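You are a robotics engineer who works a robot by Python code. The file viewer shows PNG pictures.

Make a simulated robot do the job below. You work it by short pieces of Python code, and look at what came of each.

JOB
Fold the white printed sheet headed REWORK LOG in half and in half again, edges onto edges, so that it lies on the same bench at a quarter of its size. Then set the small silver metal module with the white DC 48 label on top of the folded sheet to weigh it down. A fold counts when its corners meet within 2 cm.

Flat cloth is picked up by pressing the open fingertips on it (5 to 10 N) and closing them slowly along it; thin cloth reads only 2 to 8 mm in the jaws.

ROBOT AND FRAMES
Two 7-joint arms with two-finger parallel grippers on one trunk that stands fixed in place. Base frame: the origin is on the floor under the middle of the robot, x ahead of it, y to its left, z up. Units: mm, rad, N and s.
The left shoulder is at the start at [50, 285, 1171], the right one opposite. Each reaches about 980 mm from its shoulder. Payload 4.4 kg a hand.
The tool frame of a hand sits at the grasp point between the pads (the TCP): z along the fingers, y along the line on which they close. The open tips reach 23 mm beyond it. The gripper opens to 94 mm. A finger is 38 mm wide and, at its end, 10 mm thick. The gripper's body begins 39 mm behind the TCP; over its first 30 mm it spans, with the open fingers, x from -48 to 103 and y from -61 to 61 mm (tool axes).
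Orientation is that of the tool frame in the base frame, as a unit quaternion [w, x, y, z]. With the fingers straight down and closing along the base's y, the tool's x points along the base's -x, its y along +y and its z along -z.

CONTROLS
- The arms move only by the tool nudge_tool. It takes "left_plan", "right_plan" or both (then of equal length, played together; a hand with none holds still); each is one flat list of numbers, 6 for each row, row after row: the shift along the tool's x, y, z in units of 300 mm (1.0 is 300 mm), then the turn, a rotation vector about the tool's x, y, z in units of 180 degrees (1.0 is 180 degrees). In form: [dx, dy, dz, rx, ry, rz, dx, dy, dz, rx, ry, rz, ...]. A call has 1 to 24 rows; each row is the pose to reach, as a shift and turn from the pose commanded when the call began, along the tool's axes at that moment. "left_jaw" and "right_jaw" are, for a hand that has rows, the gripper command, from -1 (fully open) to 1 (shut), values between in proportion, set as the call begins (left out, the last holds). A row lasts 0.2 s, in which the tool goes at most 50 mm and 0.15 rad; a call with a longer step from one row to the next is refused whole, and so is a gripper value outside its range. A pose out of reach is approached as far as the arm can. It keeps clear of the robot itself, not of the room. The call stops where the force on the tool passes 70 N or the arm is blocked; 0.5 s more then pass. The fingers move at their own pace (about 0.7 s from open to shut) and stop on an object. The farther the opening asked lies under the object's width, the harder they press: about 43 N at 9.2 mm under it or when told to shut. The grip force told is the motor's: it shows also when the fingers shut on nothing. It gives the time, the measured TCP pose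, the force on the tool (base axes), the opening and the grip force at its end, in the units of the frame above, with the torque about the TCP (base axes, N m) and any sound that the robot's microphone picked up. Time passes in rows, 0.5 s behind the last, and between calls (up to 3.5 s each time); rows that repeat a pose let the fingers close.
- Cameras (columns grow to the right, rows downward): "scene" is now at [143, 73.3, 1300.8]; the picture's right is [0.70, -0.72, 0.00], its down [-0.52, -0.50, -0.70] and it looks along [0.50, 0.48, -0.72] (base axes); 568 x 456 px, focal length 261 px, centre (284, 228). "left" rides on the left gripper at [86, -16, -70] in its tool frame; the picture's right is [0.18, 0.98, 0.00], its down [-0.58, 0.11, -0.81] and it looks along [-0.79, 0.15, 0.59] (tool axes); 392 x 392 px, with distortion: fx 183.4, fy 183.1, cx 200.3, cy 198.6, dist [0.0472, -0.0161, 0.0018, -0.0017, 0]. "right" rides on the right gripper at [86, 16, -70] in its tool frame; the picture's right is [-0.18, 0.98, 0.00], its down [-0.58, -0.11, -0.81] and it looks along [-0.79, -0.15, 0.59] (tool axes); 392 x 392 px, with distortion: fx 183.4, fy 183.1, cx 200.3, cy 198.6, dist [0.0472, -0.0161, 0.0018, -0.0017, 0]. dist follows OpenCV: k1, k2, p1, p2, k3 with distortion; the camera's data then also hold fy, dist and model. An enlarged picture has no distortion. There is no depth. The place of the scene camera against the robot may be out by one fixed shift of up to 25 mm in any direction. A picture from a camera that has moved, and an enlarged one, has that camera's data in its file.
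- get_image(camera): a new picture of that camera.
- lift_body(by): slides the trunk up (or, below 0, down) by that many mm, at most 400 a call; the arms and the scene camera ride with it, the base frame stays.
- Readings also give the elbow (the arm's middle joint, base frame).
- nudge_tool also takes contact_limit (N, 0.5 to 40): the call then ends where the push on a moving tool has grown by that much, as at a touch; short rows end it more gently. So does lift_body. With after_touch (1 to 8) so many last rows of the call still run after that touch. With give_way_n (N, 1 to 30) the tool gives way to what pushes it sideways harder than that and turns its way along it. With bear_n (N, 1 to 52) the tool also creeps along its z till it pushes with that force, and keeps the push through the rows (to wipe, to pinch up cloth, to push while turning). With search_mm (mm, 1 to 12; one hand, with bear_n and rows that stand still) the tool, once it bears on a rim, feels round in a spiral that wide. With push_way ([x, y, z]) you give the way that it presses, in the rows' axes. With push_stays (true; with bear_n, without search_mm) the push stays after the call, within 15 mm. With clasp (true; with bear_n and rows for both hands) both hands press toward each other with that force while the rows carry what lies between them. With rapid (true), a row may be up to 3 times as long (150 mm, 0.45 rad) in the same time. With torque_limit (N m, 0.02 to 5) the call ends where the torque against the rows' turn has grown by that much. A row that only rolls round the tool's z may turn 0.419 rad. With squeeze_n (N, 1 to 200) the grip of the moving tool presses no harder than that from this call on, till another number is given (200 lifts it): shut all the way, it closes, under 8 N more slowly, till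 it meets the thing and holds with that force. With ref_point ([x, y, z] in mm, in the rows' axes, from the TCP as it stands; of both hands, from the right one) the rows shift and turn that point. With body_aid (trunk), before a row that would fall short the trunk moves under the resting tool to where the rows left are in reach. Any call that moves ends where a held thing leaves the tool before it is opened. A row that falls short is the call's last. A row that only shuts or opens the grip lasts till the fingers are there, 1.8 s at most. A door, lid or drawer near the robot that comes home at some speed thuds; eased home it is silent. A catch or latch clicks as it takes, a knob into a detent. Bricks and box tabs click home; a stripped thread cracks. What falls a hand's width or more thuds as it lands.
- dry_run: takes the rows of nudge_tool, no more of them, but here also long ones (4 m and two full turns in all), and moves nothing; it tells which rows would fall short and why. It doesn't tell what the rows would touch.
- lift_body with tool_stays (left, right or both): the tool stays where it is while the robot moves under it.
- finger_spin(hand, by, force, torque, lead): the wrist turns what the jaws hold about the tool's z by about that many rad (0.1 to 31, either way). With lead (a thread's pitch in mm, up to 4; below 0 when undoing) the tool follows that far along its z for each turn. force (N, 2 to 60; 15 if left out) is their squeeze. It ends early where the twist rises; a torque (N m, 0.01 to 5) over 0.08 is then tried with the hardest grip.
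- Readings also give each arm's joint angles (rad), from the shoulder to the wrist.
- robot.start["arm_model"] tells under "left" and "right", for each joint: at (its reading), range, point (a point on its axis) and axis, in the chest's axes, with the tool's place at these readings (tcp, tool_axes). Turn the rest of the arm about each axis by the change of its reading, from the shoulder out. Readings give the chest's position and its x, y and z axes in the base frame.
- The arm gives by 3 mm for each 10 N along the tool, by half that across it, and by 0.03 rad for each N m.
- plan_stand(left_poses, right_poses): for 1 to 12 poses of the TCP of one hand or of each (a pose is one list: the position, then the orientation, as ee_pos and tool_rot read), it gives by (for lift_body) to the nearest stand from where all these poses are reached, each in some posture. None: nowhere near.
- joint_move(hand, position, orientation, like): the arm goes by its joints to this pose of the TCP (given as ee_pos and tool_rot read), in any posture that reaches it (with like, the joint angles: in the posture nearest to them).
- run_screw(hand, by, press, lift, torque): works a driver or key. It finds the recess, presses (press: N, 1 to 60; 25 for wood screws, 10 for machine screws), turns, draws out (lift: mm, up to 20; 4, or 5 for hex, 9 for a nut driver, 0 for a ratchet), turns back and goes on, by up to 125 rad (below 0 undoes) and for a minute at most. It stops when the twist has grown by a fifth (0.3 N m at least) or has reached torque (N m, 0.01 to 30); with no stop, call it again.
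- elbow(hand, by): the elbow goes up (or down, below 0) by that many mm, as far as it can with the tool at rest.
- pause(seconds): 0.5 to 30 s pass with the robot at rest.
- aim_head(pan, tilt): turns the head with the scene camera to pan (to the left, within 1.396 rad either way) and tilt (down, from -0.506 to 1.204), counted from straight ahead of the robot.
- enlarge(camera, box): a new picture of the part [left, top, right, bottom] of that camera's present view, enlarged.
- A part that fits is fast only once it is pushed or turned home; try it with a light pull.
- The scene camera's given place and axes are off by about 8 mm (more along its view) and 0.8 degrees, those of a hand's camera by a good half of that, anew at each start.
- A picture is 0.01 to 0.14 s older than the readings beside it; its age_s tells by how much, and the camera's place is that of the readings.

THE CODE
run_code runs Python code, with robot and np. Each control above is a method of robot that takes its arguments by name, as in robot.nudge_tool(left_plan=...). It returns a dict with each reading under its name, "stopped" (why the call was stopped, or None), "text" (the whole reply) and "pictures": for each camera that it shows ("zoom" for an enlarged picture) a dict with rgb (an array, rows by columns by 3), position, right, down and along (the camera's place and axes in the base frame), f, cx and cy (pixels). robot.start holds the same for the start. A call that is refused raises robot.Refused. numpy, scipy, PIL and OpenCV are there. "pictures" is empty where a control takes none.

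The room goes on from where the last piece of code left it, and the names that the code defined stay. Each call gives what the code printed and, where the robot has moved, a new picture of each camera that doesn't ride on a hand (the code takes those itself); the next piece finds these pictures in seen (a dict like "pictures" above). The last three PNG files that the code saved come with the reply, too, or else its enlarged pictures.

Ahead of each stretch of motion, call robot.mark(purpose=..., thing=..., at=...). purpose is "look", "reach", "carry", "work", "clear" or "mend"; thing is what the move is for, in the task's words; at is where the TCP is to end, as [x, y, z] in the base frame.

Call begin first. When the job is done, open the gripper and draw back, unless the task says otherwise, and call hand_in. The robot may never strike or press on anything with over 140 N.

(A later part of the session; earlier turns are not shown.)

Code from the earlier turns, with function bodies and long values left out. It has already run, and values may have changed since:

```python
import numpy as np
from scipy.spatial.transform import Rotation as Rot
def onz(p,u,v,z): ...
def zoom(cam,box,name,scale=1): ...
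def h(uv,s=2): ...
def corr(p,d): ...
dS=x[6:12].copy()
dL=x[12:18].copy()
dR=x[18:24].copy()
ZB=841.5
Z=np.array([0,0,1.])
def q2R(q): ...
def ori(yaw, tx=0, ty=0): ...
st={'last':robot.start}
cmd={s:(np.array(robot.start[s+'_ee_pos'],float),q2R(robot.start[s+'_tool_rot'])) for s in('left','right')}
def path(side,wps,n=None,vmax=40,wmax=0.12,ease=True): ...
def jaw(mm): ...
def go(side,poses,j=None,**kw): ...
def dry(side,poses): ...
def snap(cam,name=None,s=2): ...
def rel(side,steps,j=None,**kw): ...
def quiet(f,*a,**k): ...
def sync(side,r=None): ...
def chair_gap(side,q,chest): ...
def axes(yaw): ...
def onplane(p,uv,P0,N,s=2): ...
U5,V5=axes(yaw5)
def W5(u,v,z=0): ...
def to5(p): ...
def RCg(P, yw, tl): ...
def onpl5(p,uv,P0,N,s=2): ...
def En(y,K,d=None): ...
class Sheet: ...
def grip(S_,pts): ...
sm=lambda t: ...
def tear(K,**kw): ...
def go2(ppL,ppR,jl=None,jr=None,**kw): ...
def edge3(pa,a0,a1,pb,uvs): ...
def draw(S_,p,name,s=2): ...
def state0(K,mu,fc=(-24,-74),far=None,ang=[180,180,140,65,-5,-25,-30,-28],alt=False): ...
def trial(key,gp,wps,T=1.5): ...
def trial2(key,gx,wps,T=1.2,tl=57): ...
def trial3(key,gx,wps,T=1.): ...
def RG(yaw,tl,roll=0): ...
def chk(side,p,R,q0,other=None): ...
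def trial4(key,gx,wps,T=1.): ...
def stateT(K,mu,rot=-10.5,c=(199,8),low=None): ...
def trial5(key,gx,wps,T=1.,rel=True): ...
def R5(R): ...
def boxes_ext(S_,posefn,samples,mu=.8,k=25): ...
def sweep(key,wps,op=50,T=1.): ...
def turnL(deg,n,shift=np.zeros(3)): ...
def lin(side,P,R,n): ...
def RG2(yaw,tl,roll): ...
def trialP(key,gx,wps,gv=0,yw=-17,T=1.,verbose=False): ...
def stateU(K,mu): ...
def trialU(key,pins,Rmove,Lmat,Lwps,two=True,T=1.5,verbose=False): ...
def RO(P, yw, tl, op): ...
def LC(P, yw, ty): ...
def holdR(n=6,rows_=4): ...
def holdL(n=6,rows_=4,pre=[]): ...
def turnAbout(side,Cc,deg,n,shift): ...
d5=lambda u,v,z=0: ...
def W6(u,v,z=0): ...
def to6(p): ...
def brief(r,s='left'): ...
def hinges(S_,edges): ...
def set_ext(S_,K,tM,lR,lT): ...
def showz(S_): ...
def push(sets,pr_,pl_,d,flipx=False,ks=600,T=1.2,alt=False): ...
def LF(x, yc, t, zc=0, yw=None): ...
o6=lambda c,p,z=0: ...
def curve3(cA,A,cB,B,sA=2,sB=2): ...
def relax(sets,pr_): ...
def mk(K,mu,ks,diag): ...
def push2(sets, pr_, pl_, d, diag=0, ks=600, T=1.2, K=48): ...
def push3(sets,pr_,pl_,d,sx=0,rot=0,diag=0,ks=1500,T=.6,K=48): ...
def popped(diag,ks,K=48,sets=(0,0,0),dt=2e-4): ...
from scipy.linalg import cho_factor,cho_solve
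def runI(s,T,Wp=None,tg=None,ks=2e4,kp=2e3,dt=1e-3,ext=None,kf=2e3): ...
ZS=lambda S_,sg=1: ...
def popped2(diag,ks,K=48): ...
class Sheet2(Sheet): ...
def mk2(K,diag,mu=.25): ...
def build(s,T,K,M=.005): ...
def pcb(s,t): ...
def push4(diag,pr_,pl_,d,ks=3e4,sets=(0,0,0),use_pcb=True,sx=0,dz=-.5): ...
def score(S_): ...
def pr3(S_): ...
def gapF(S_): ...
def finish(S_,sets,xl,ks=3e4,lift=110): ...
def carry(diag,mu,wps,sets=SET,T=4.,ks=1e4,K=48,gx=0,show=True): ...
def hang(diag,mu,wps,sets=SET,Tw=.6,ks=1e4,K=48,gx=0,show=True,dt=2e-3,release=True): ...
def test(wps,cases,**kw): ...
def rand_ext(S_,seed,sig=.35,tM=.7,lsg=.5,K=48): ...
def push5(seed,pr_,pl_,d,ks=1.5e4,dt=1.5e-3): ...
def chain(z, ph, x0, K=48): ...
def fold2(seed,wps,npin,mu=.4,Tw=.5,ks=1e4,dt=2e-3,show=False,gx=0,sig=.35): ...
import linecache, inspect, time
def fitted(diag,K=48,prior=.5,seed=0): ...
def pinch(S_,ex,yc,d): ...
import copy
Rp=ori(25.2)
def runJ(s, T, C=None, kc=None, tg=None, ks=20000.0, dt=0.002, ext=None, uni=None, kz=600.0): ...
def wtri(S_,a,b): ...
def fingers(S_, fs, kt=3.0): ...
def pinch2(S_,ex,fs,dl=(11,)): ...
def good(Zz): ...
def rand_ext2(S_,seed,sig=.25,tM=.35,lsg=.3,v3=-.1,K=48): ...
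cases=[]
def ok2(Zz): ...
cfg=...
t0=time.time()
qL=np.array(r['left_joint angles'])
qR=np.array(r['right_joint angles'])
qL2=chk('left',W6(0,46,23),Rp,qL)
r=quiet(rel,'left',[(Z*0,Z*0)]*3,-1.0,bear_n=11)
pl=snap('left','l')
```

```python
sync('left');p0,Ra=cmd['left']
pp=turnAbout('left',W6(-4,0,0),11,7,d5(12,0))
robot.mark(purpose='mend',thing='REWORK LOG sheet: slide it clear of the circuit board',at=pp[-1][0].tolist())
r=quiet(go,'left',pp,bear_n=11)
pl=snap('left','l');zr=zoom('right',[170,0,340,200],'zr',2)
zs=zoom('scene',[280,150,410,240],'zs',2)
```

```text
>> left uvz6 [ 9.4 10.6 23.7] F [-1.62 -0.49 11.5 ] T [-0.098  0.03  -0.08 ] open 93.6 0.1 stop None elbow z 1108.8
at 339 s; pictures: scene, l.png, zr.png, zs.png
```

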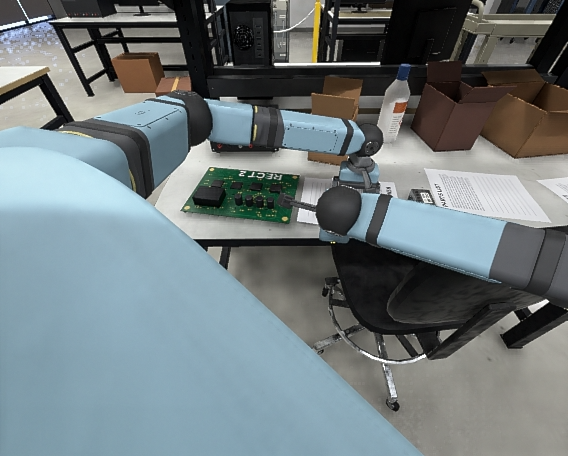

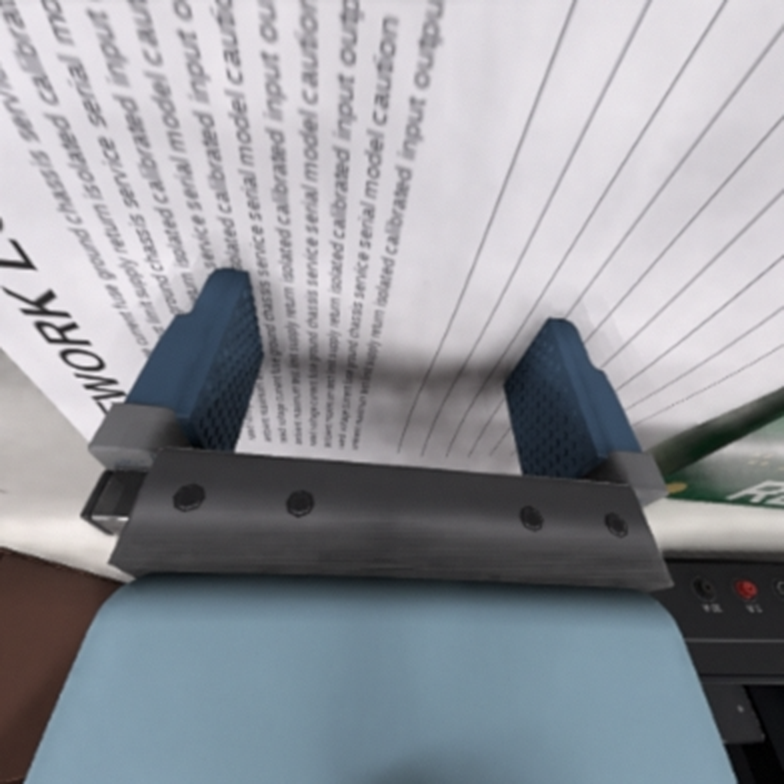

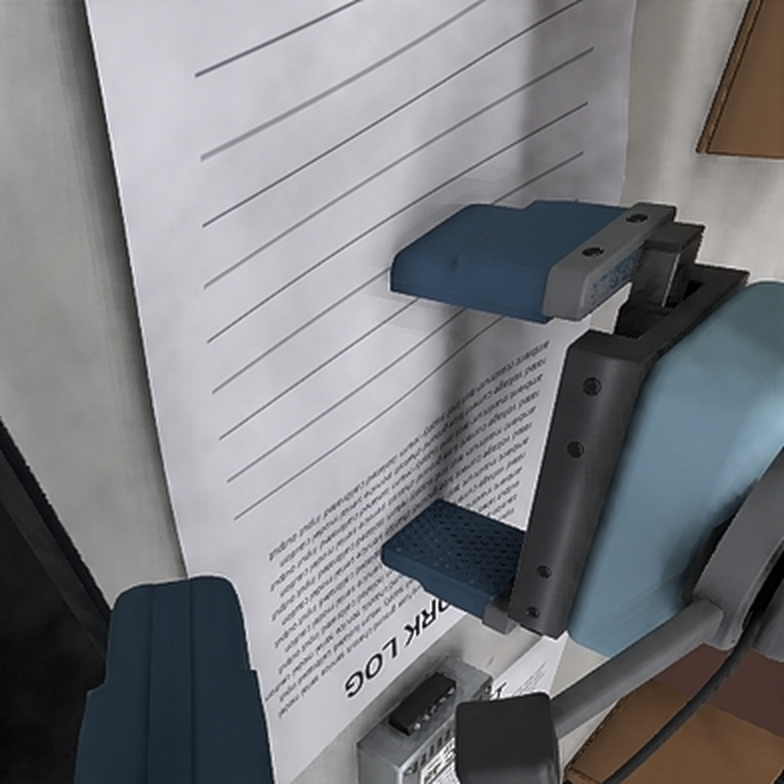

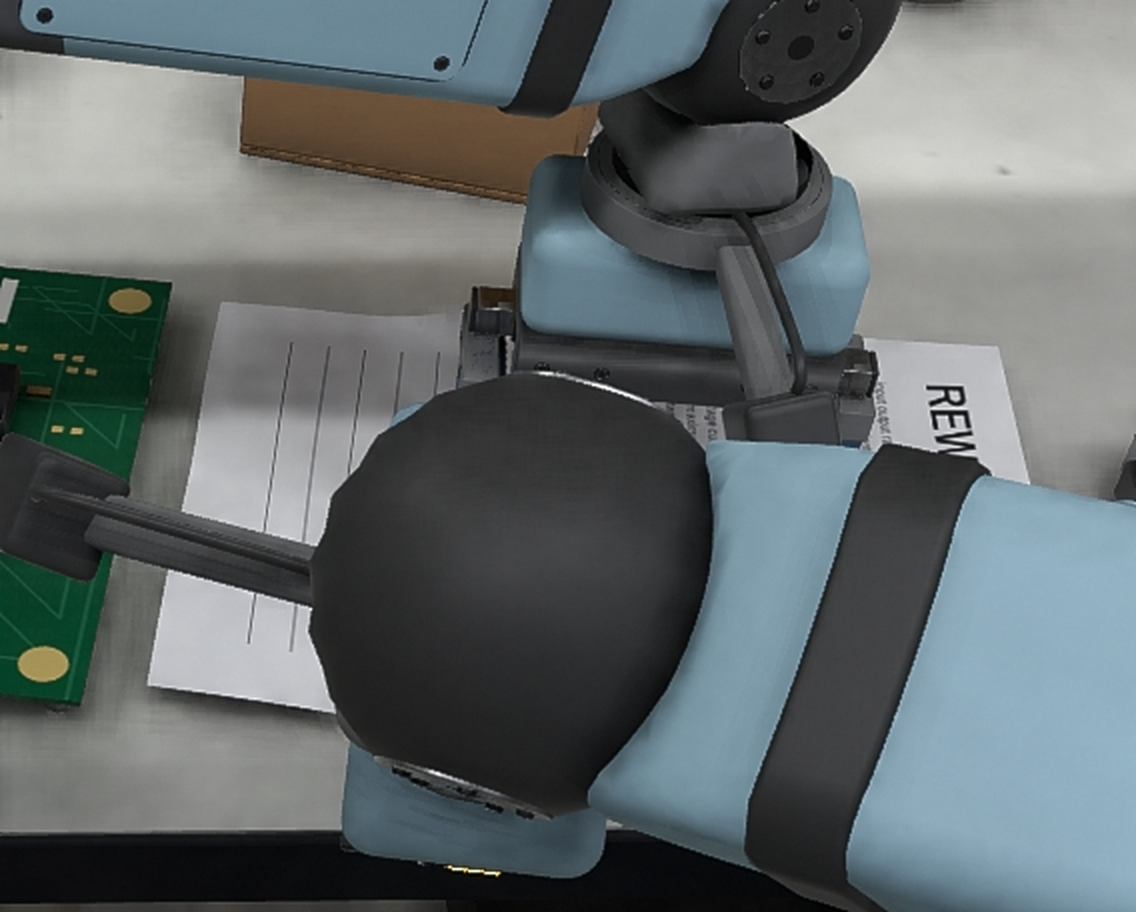

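```python
cl=corr(pl,dL);cr=corr(zr,dR);cs=corr(zs,dS)
print('L',[to5(onz(cl,*h(uv),ZB+z)).round(1).tolist() for uv,z in[((575,0),0),((488,215),0),((440,335),0),((398,452),5)]])
print('R near ends',[to5(onz(cr,*h(uv),ZB+.5)).round(1).tolist() for uv in[(235,519),(228,481),(220,438),(214,392),(208,342),(205,287),(203,225),(201,158),(195,75)]])
print('R l1 mid',to5(onz(cr,*h((420,380)),ZB+.5)).round(1),'edge',[to5(onz(cr,*h(uv),ZB+.5)).round(1).tolist() for uv in[(85,0),(131,300),(187,570)]])
print('S',[to5(onz(cs,*h(uv),ZB+1)).round(1).tolist() for uv in[(148,685),(221,302),(999,347)]])
print('TCP',to5(st['last']['left_ee_pos']).round(1),q2R(st['last']['left_tool_rot']).apply([0,1,0])@np.array([U5,V5,Z]).T)
t0=time.time()
for seed,S_,ex,Zr,o in cases:
    line=[]
    for y in(30,38,46):
        o=pinch2(copy.deepcopy(S_),ex,[(-52,y,4,18,0),(52,y,4,18,-1),(-58,-78,18,1,0)],(11,34));line.append('%s:%s %s'%(y,'OK ' if ok2(o[2]) else 'bad',o[2][:,4]))
    print(seed,' | '.join(line))
```

```text
L [[52.9, -65.3, 0.0], [55.7, -28.1, 0.0], [58.7, 14.3, 0.0], [63.5, 92.3, 5.0]]
R near ends [[60.2, -82.0, 0.5], [46.5, -81.6, 0.5], [32.6, -81.3, 0.5], [19.7, -80.2, 0.5], [7.1, -78.9, 0.5], [-4.9, -76.5, 0.5], [-16.8, -73.7, 0.5], [-28.5, -71.0, 0.5], [-41.6, -68.8, 0.5]]
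R l1 mid [66.   9.3  0.5] edge [[-59.4, -91.1, 0.5], [-12.5, -98.3, 0.5], [63.6, -104.2, 0.5]]
S [[-74.5, -80.6, 1.0], [-60.0, 120.9, 1.0], [214.6, 119.5, 1.0]]
TCP [70.2 11.6 23.7] [-0.9986279   0.05233267  0.00190222]
1 30:bad [30 29 30 30 30] | 38:OK  [30 30 29 29 29] | 46:OK  [30 30 29 29 29]
6 30:OK  [30 30 29 29 29] | 38:OK  [30 30 29 29 29] | 46:OK  [30 30 29 29 29]
24 30:OK  [30 30 29 29 29] | 38:bad [21 30 30 29 28] | 46:bad [22 30 29 29 28]
28 30:bad [29 30 30 30 30] | 38:OK  [30 30 30 29 29] | 46:OK  [30 30 30 29 29]
38 30:bad [29 30 30 30 31] | 38:bad [29 29 30 30 31] | 46:bad [46 22 -2 23 48]
40 30:OK  [30 30 29 29 29] | 38:OK  [30 30 29 29 29] | 46:OK  [30 30 29 29 29]
43 30:OK  [30 30 29 29 29] | 38:OK  [30 30 29 29 29] | 46:OK  [30 30 29 29 29]
44 30:OK  [30 29 29 29 29] | 38:bad [30 29 29 29 29] | 46:bad [46 22 -2 23 48]
45 30:OK  [30 30 29 29 29] | 38:OK  [30 30 29 29 29] | 46:OK  [30 30 29 29 29]
at 339 s; pictures: none, as the robot has not moved
```

```python
def runK(s,T,C=None,kc=None,tg=None,ks=1e4,dt=2e-3,ext=None,uni=None,kz=600.,fm=None):
    n=len(s.x);m=s.m;Q3=np.kron(s.Q,np.eye(3));A0=np.eye(3*n)*m*(1+s.damp*dt)+Q3*(dt*dt+.003*dt);ix=np.arange(n)*3;N_=int(T/dt)
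    for k in range(N_):
        d=s.D@s.x;l=np.sqrt((d*d).sum(1));d/=l[:,None];J=(s.D[:,:,None]*d[:,None,:]).reshape(len(l),-1)
        F=-(J.T@(ks*(l-s.L))).reshape(n,3)-s.Q@s.x;F[:,2]-=m*9.81
        if ext is not None: F+=ext(s,k/N_)
        A=A0+(J.T@J)*(ks*(dt*dt+.004*dt))
        if C is not None:
            e=tg((k+1)/N_)/1e3-C@s.x.ravel();kk=np.where(uni&(e>0),0,np.minimum(kc,fm/(np.abs(e)+1e-9)));F+=(C.T@(kk*e)).reshape(n,3);A=A+(C.T*kk)@C*(dt*dt+.002*dt)
        N=np.where(s.x[:,2]<0,-s.x[:,2]*kz,0);F[:,2]+=N;A[ix+2,ix+2]+=(s.x[:,2]<0)*kz*(dt*dt+.002*dt)
        cf=s.mu*np.minimum(N,.004)/(np.hypot(s.v[:,0],s.v[:,1])+1e-3)*dt;A[ix,ix]+=cf;A[ix+1,ix+1]+=cf
        s.v=cho_solve(cho_factor(A,check_finite=False),(m*s.v+dt*F).ravel(),check_finite=False).reshape(n,3);s.x=s.x+s.v*dt
def pinch3(S_,ex,fs,dl=(11,),hover=None):
    C,kc,uni,mv=fingers(S_,fs,kt=999.);fm=np.where(kc==999.,1.5,np.where(uni,1e3,4.));zt=np.full(len(kc),-.6)
    if hover is not None:
        x,y,hz=hover;H_=np.array([np.kron(wtri(S_,x+a,y),[0,0,1]) for a in(-18,0,18)]);C=np.vstack([C,H_]);kc=np.r_[kc,[600]*3];uni=np.r_[uni,[True]*3];mv=np.r_[mv,0,0,0];fm=np.r_[fm,[1e3]*3];zt=np.r_[zt,[hz]*3]
    g=C@S_.x.ravel()*1e3;g0=np.where(uni,zt,g);kf=np.where(uni,kc,0)
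    runK(S_,.3,C,kf,lambda t:np.maximum(g,g0)+(g0-np.maximum(g,g0))*min(1,1.5*t),ext=ex,uni=uni,fm=fm);out=[ZS(S_)];g0=np.where(uni,zt,C@S_.x.ravel()*1e3);prev=0
    for d in dl:
        runK(S_,.3,C,kc,lambda t:g0+mv*(prev+(d-prev)*min(1,2*t)),ext=ex,uni=uni,fm=fm);prev=d;out.append(ZS(S_))
    return out
F2=lambda y:[(-52,y,4,18,.5),(52,y,4,18,-.5)]
t0=time.time();cases2=[]
for seed in range(1,121):
    diag=seed%3;S_=mk2(48,diag);ex=rand_ext2(S_,seed,sig=.3,v3=-.3);runK(S_,.3,ext=ex);S1=copy.deepcopy(S_)
    o=pinch3(S1,ex,F2(8))
    if o[1][1,4]<6 and o[1][0].min()>12: cases2.append((seed,S_,ex));print(seed,diag,o[1][:,4],end='; ')
    if time.time()-t0>50: break
print(seed,len(cases2))
```

```text
1 1 [47 -1 17 30 40]; 6 0 [45 -1 17 30 40]; 19 1 [51  0 18 29 38]; 24 0 [48 -1 17 26 27]; 39 0 [39 -1 17 30 40]; 44 2 [28  0 18 25 32]; 45 0 [44 -1 17 29 39]; 57 0 [39 -1 17 28 37]; 64 1 [45 -1 17 30 40]; 66 0 [51  0 17 30 41]; 70 1 [45 -1 17 29 38]; 72 0 [52  0 17 30 39]; 77 12
at 339 s; pictures: none, as the robot has not moved
```

```python
t0=time.time()
for seed,S_,ex in cases2[:14]:
    line=[]
    for y,hv in((26,None),(36,None),(46,None),(46,(-60,-78,1.)),(58,(-60,-78,1.))):
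        o=pinch3(copy.deepcopy(S_),ex,F2(y),(11,40),hv);line.append('%s%s:%s %s'%(y,'h' if hv else '','OK ' if ok2(o[2]) else 'bad',o[2][:,4]))
    print(seed,' | '.join(line))
print(time.time()-t0)
```

```text
1 26:OK  [31 31 31 31 31] | 36:OK  [31 31 31 31 31] | 46:OK  [31 31 31 31 31] | 46h:OK  [31 31 31 31 31] | 58h:OK  [31 31 31 31 31]
6 26:OK  [31 31 31 31 31] | 36:OK  [31 31 31 31 31] | 46:OK  [32 31 31 31 31] | 46h:OK  [32 31 31 31 31] | 58h:OK  [31 31 31 31 31]
19 26:OK  [31 31 31 31 31] | 36:OK  [31 31 31 31 31] | 46:OK  [31 31 31 31 31] | 46h:OK  [31 31 31 31 31] | 58h:OK  [31 31 31 31 31]
24 26:bad [30 31 32 32 66] | 36:bad [20 31 32 31 69] | 46:bad [20 31 32 31 72] | 46h:bad [24 31 30 28 29] | 58h:bad [34 30 20  2 32]
39 26:bad [32 31 32 33 21] | 36:bad [46 25 -3 12 50] | 46:bad [33 29  1 49 78] | 46h:bad [32 28 -4 14 21] | 58h:bad [33 27 -4 13 21]
44 26:OK  [31 31 31 31 31] | 36:bad [31 31 31 31 31] | 46:bad [49 27  4 47 70] | 46h:bad [53 25 -4 33  8] | 58h:bad [31 32 33 33 33]
45 26:bad [23 29 34 31 23] | 36:OK  [31 31 31 31 31] | 46:OK  [31 31 31 31 31] | 46h:OK  [31 31 31 31 31] | 58h:OK  [31 31 31 31 31]
57 26:OK  [31 31 31 31 31] | 36:bad [45 29  1 53 85] | 46:bad [33 30  8 51 86] | 46h:bad [33 28 -1 -2 11] | 58h:bad [34 28 -1 -2 16]
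64 26:bad [21 30 32 34 28] | 36:OK  [31 31 31 31 31] | 46:OK  [31 31 31 31 31] | 46h:OK  [31 31 31 31 31] | 58h:OK  [31 31 31 31 31]
66 26:OK  [31 31 31 31 31] | 36:OK  [31 31 31 31 31] | 46:OK  [31 31 31 31 31] | 46h:OK  [31 31 31 31 31] | 58h:OK  [31 31 31 31 31]
70 26:bad [23 32 31 31 30] | 36:bad [16 31 32 28 75] | 46:bad [22 31 31 17 50] | 46h:bad [40 25 -5 39 24] | 58h:bad [34 29  6 19 18]
72 26:bad [21 30 32 33 25] | 36:OK  [31 31 31 31 31] | 46:OK  [31 31 31 31 31] | 46h:OK  [31 31 31 31 31] | 58h:OK  [31 31 31 31 30]
40.202938079833984
at 339 s; pictures: none, as the robot has not moved
```

```python
yaw7=-54.5;U7,V7=axes(yaw7);O7=W5(69,3)
def W7(u,v,z=0): return O7+u*U7+v*V7+z*Z
def to7(p): d=np.array(p)-O7;return np.array([d@U7,d@V7,d[2]])
def brief(r,s='left'):
    T=np.array(r[s+'_torque']);F=np.array(r.get(s+'_mean force',r[s+'_force']))
    print('>>',s,'uvz7',to7(r[s+'_ee_pos']).round(1),'F',np.round([F@U7,F@V7,F[2]],2),'T',np.round([T@U7,T@V7,T[2]],3),'open',r[s+'_opening'],r[s+'_finger_force'],'stop',r['stopped'],'elbow z',r[s+'_elbow'][2],('chair %d'%chair_gap('right',r['right_joint angles'],np.array(r['chest position'])) if s=='right' else ''))
Rp=ori(yaw7+90);p0,Ra=cmd['left'];print(to7(p0))
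robot.mark(purpose='mend',thing='REWORK LOG sheet: new pinch on its middle line, nearer the far edge',at=W7(0,33,23).tolist())
r=quiet(go,'left',[(p0+6*Z,Ra),(p0+13*Z+4*V7,Ra),(W7(0,22,39),Rp),(W7(0,32,36),Rp)],-1.0)
sync('left')
r=quiet(go,'left',[(W7(0,33,z),Rp) for z in (30,25.5,23.5)]+[(W7(0,33,23.5),Rp)]*3,bear_n=12)
pl=snap('left','l');zr=zoom('right',[170,0,340,200],'zr',2)
zs=zoom('scene',[280,150,410,240],'zs',2)
```

```text
[ 0.67161115  8.68083212 23.7       ]
>> left uvz7 [-0.1 30.5 28.8] F [-0.35  0.37 -0.5 ] T [-0.013  0.034  0.02 ] open 93.7 0.0 stop None elbow z 1109.2 
>> left uvz7 [ 1.4 34.1 21.9] F [-1.070e+00 -1.000e-02  1.564e+01] T [-0.054  0.149  0.02 ] open 93.7 0.1 stop None elbow z 1104.3
at 342 s; pictures: scene, l.png, zr.png, zs.png
```

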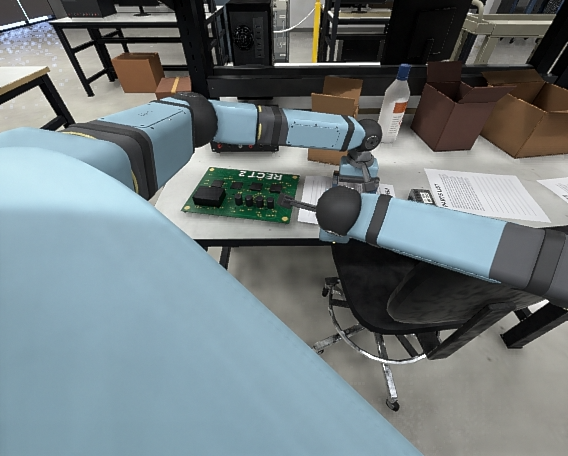

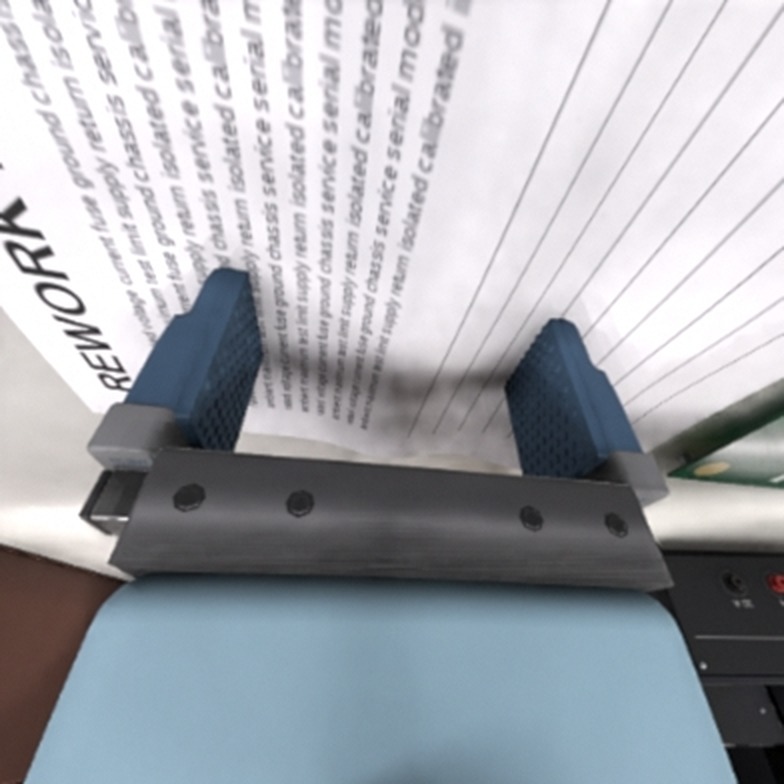

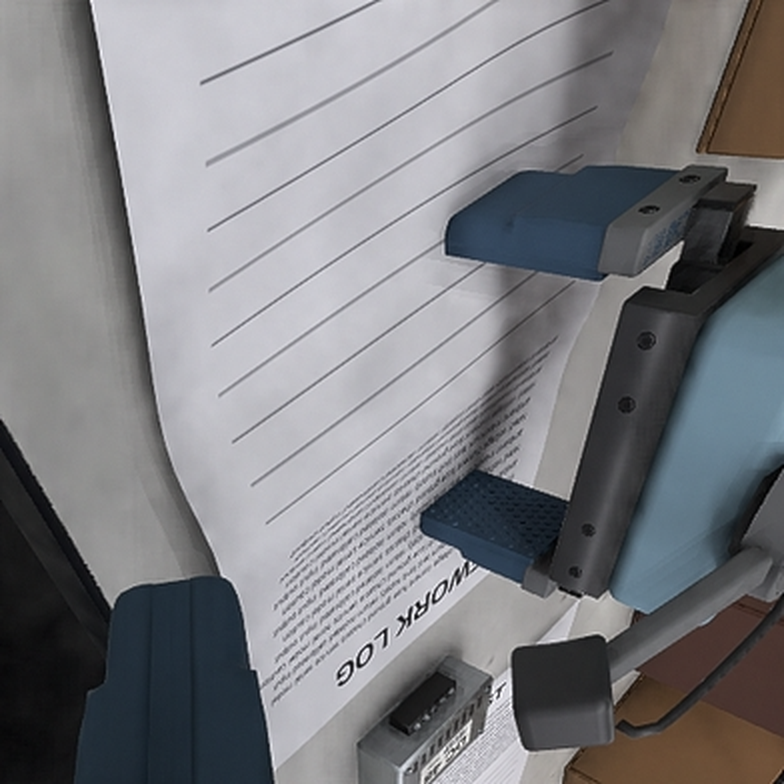

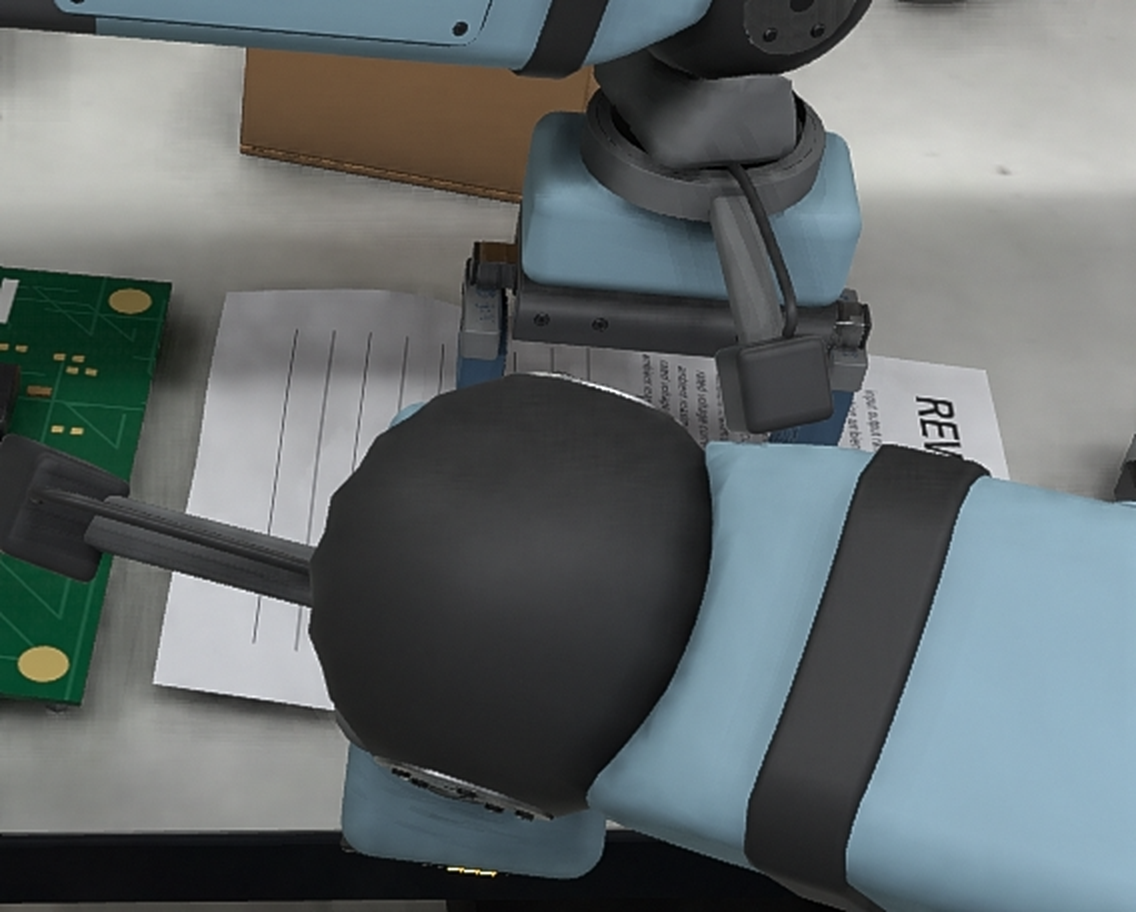

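```python
robot.mark(purpose='work',thing='REWORK LOG sheet: pinch up the first fold',at=W7(1,34,22).tolist())
r=quiet(rel,'left',[(Z*0,Z*0)]*3,jaw(80),bear_n=12)
pl=snap('left','l');zr=zoom('right',[170,0,340,200],'zr',2)
zs=zoom('scene',[280,150,410,240],'zs',2)
```

```text
>> left uvz7 [ 1.1 33.8 21.9] F [-0.56  0.54 12.13] T [-0.098  0.156 -0.02 ] open 80.0 0.4 stop None elbow z 1102.9
at 343 s; pictures: scene, l.png, zr.png, zs.png
```

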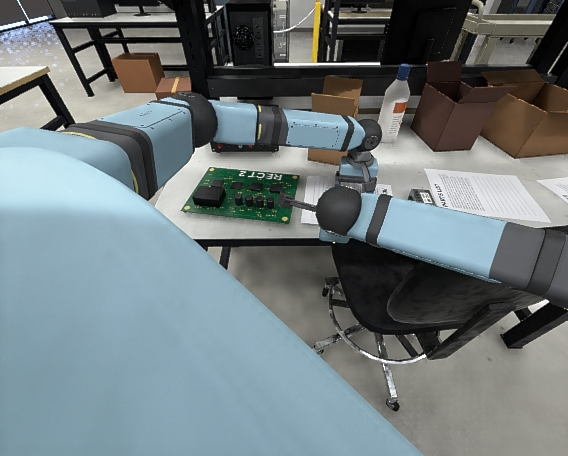

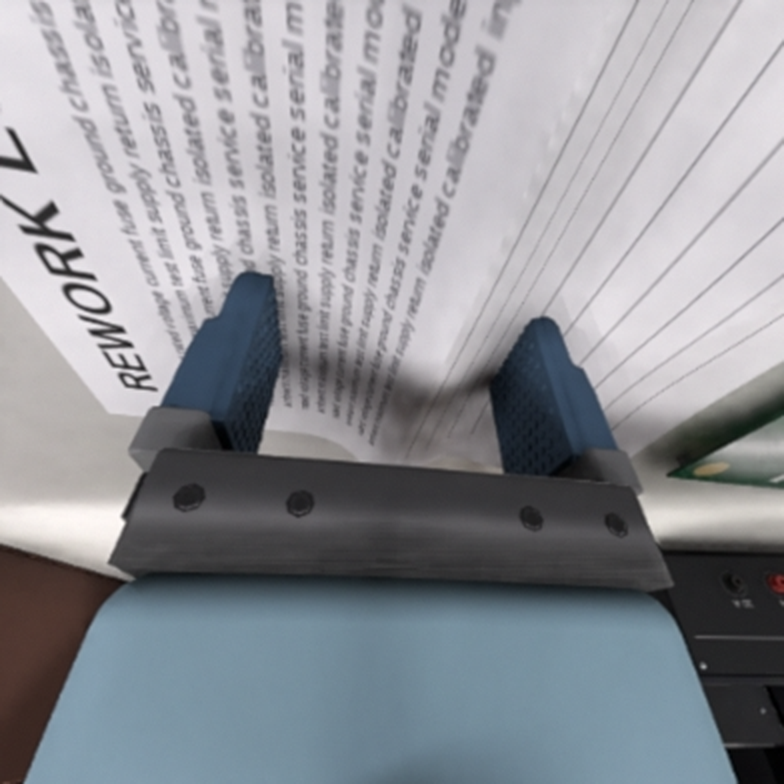

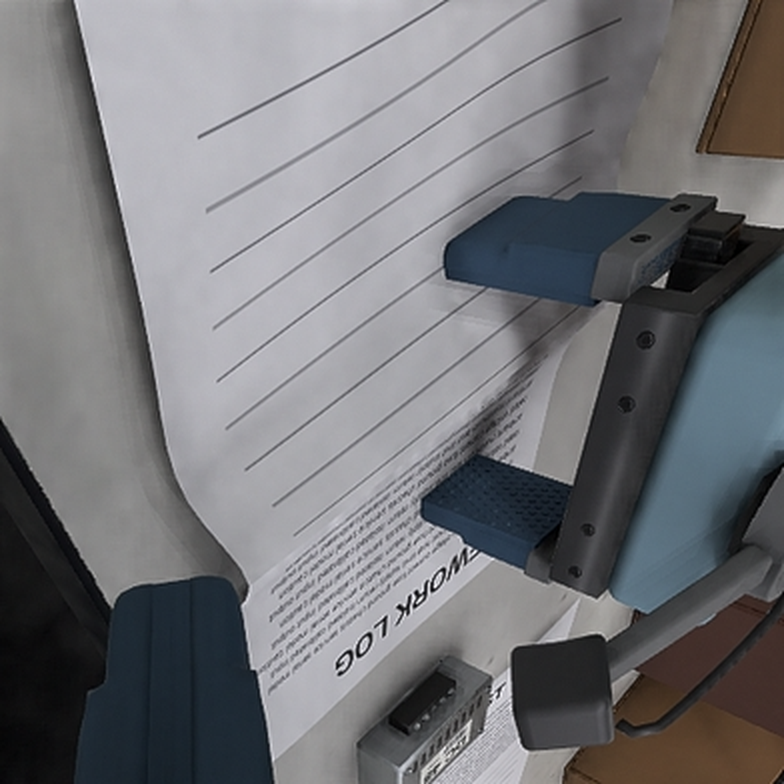

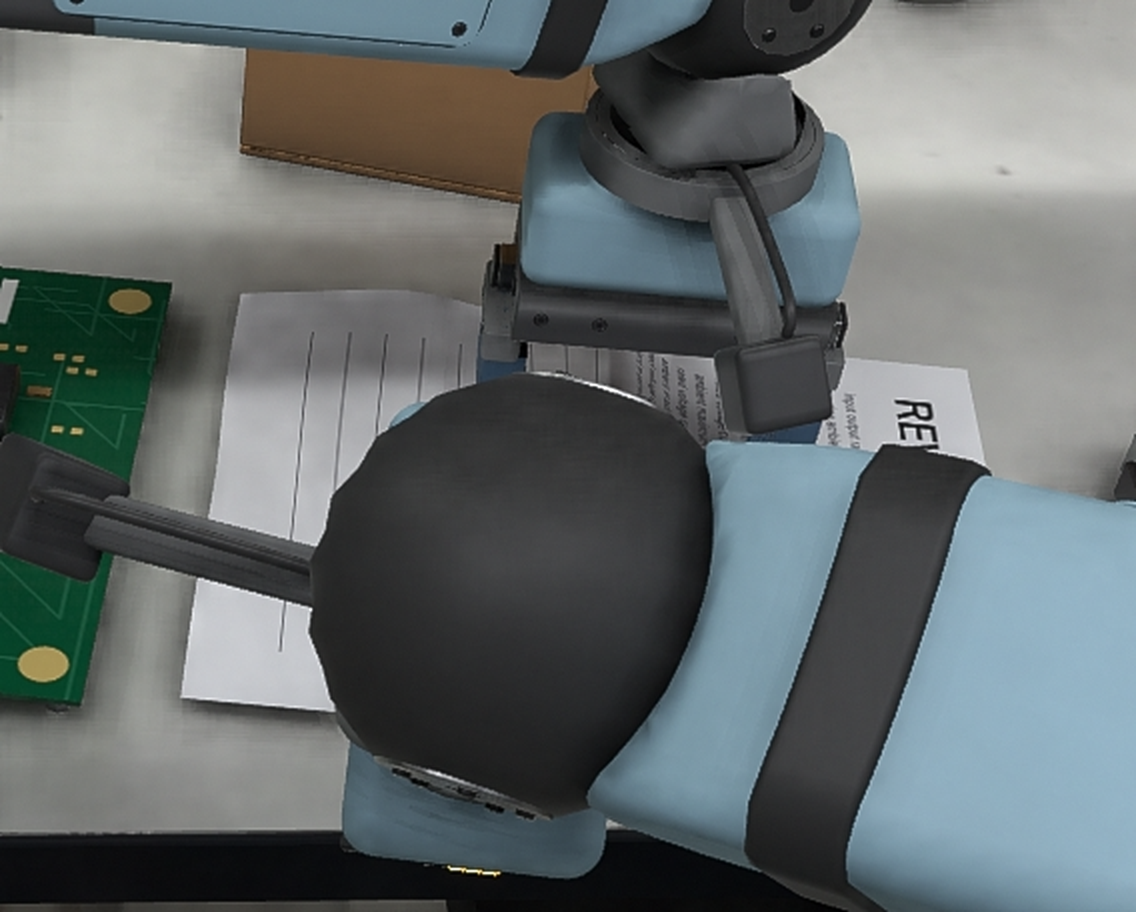

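```python
r=quiet(rel,'left',[(Z*0,Z*0)]*4,jaw(42),bear_n=10)
pl=snap('left','l0')
r=quiet(rel,'left',[(Z*4,Z*0),(Z*9,Z*0),(Z*11,Z*0),(Z*11,Z*0),(Z*11,Z*0)],1.0,squeeze_n=200)
pl=snap('left','l');zr=zoom('right',[170,0,340,200],'zr',2)
```

```text
>> left uvz7 [ 1.3 33.8 21.9] F [-1.13  0.02  9.42] T [-0.061  0.105 -0.04 ] open 41.5 1.1 stop None elbow z 1102.9 
>> left uvz7 [ 1.1 33.7 27. ] F [ 0.43 -0.19  0.59] T [ 0.    0.   -0.03] open 1.7 43.3 stop None elbow z 1107.2
at 347 s; pictures: scene, l0.png, l.png, zr.png
```

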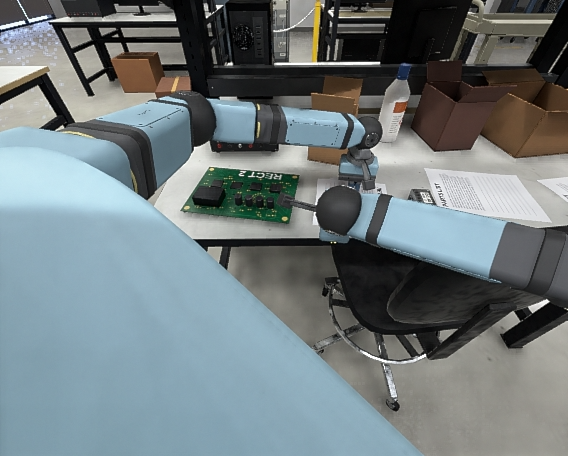

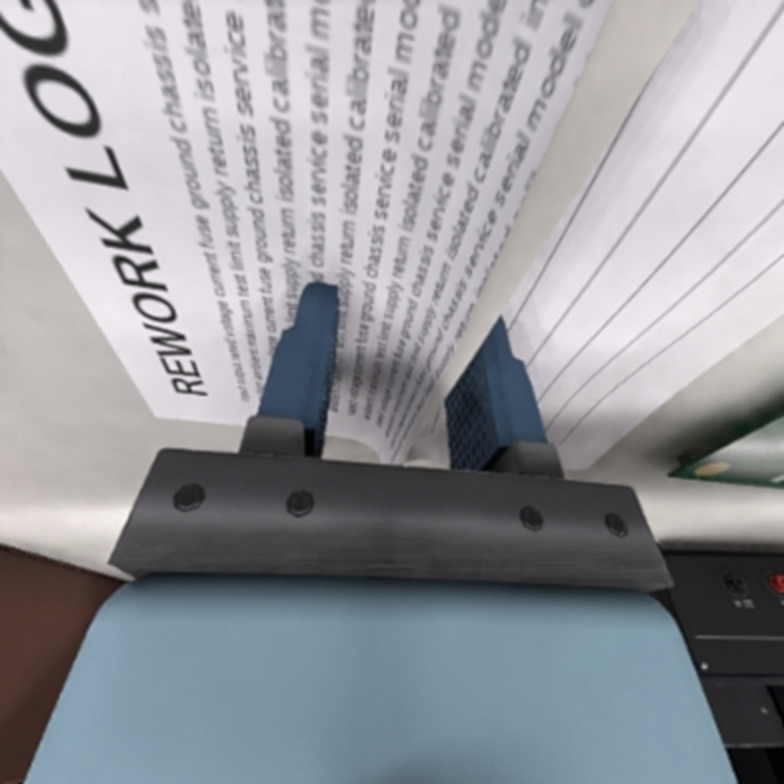

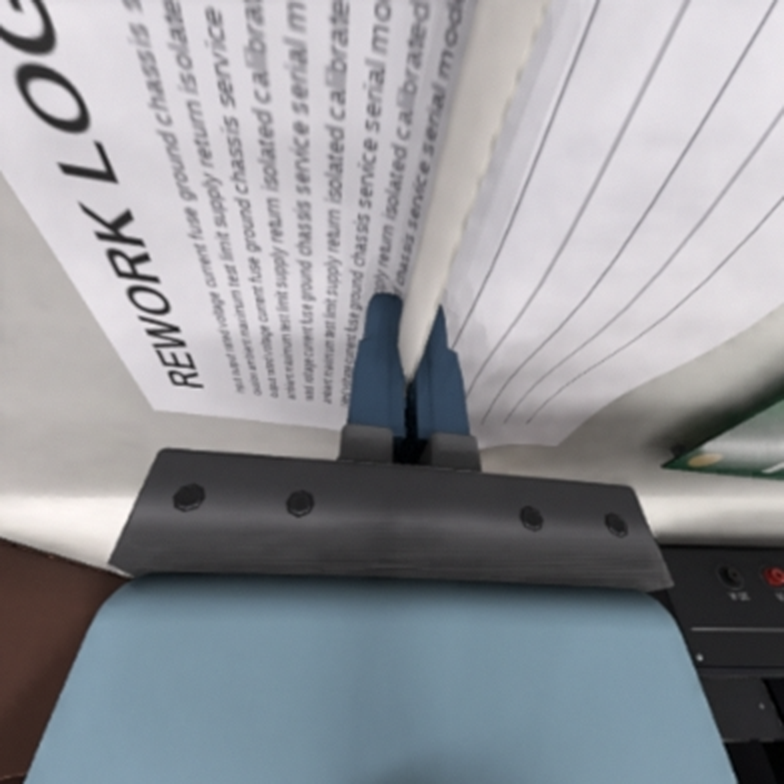

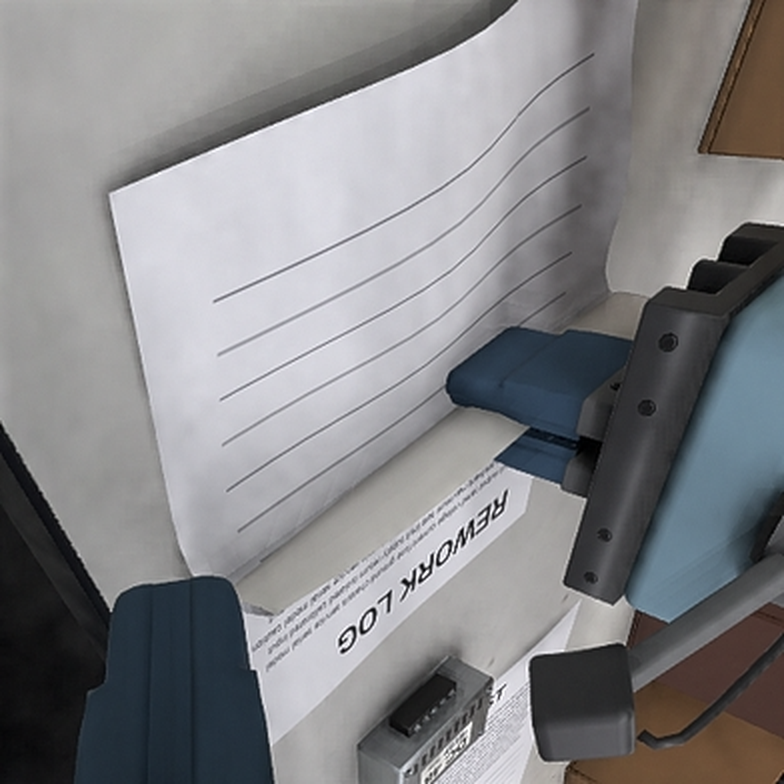

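```python
sync('left')
robot.mark(purpose='work',thing='REWORK LOG sheet: first fold, lift the crease',at=W7(-4,30,152).tolist())
r=quiet(go,'left',path('left',[(W7(0,33,60),Rp),(W7(-4,30,152),Rp)],vmax=18))
pl=snap('left','l');zr=zoom('right',[192,0,392,200],'zr',2)
zs=zoom('scene',[290,120,420,230],'zs',2)
```

```text
>> left uvz7 [ -2.9  29.8 153.7] F [0.48 0.15 0.4 ] T [0.031 0.027 0.01 ] open 1.7 42.3 stop None elbow z 1152.6
at 350 s; pictures: scene, l.png, zr.png, zs.png
```

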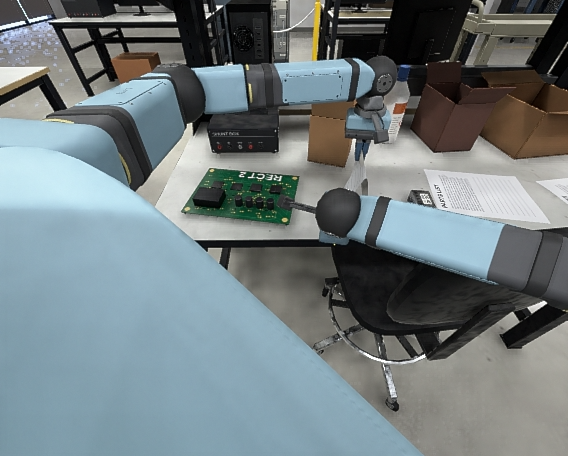

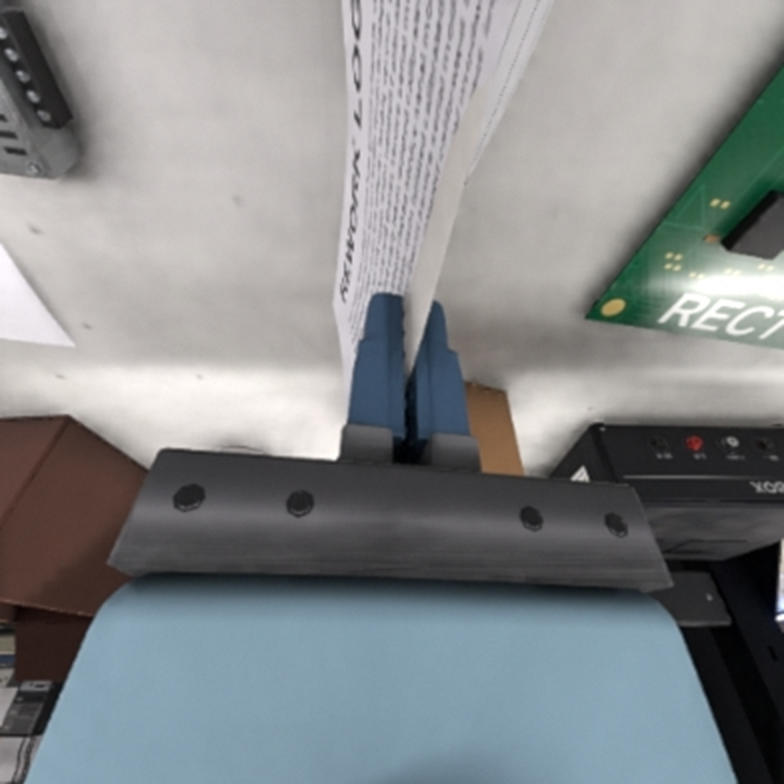

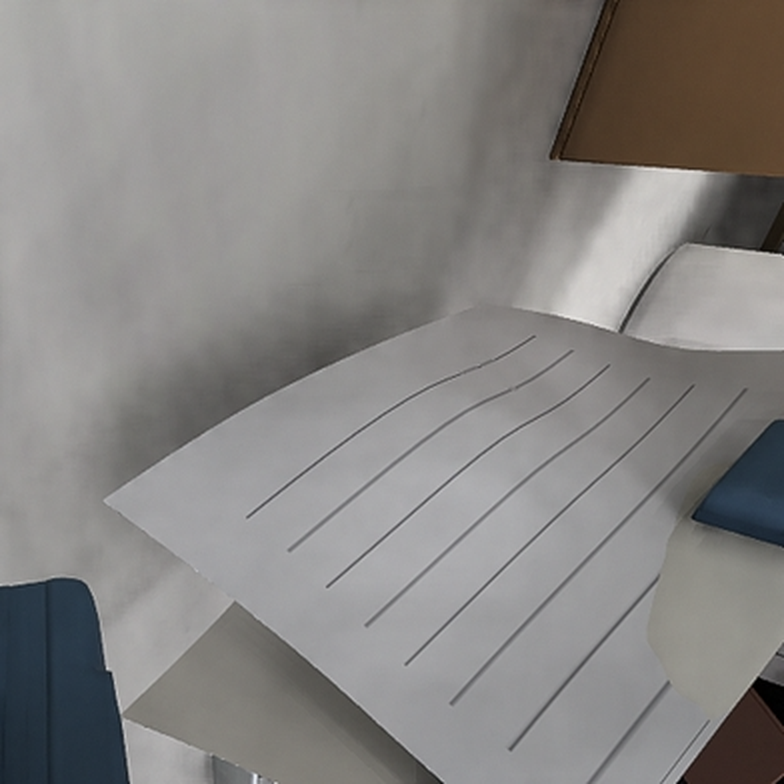

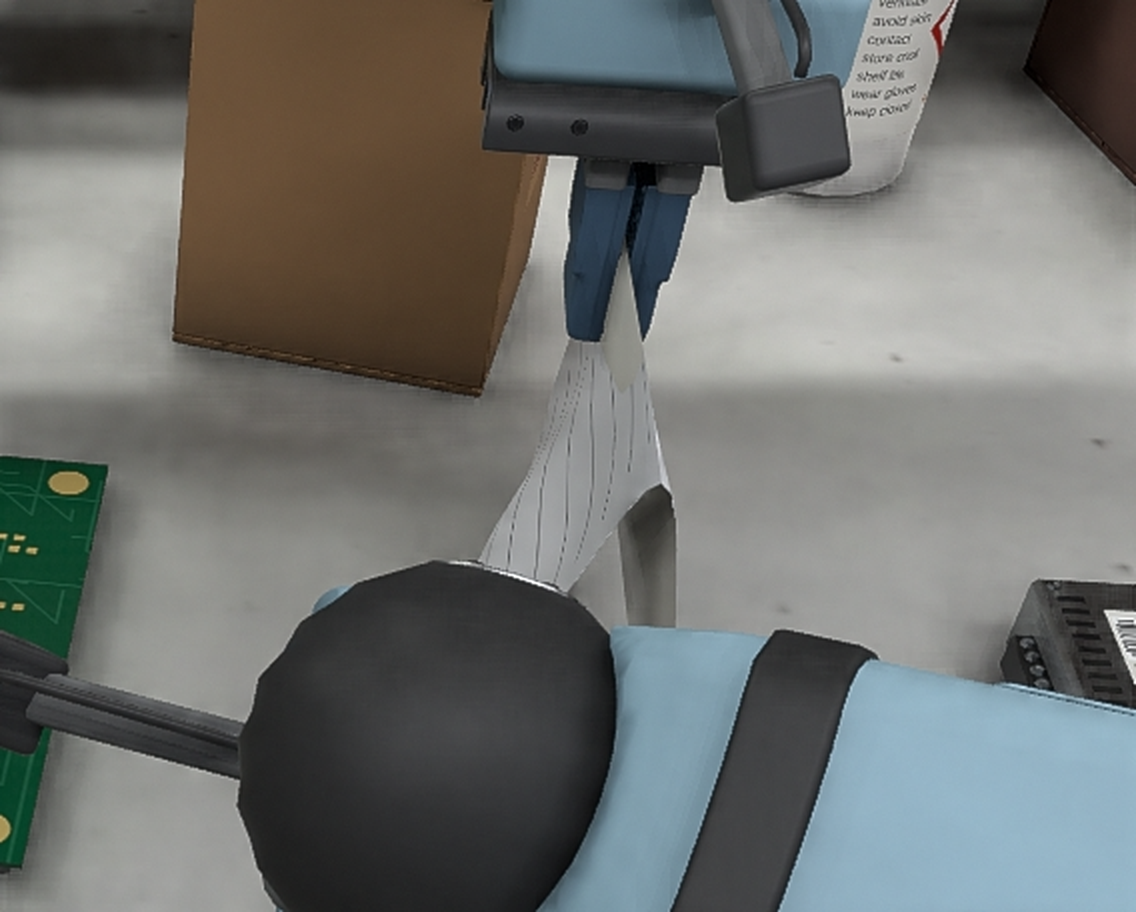

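```python
sync('left');p0,Ra=cmd['left'];C0=p0-33*V7;C1=W5(54,-8,154)
pp=[]
n=24;w=np.ones(n);w[0]=.4;w[1]=.8;w[-1]=.35;w[-2]=.75;ts=np.cumsum(w)/w.sum()
for t in ts:
    Rz=Rot.from_euler('z',-176.5*t,degrees=True);pp.append((C0+(C1-C0)*t+Rz.apply(p0-C0),Rz*Ra))
print(np.radians(176.5)*np.diff(ts).max(),to5(pp[-1][0]))
dry('left',pp)
robot.mark(purpose='work',thing='REWORK LOG sheet: turn it round for laying the first fold',at=pp[-1][0].tolist())
r=quiet(go,'left',pp)
pl=snap('left','l');zr=zoom('right',[172,0,392,240],'zr',2)
zs=zoom('scene',[290,120,420,230],'zs',2)
```

```text
0.13813928833049297 [ 54. -41. 154.]
every row is in reach
>> left uvz7 [-13.3 -45.1 154.3] F [-0.23 -0.33 -0.9 ] T [-0.022  0.003  0.04 ] open 1.7 43.2 stop None elbow z 1167.3
at 355 s; pictures: scene, l.png, zr.png, zs.png
```

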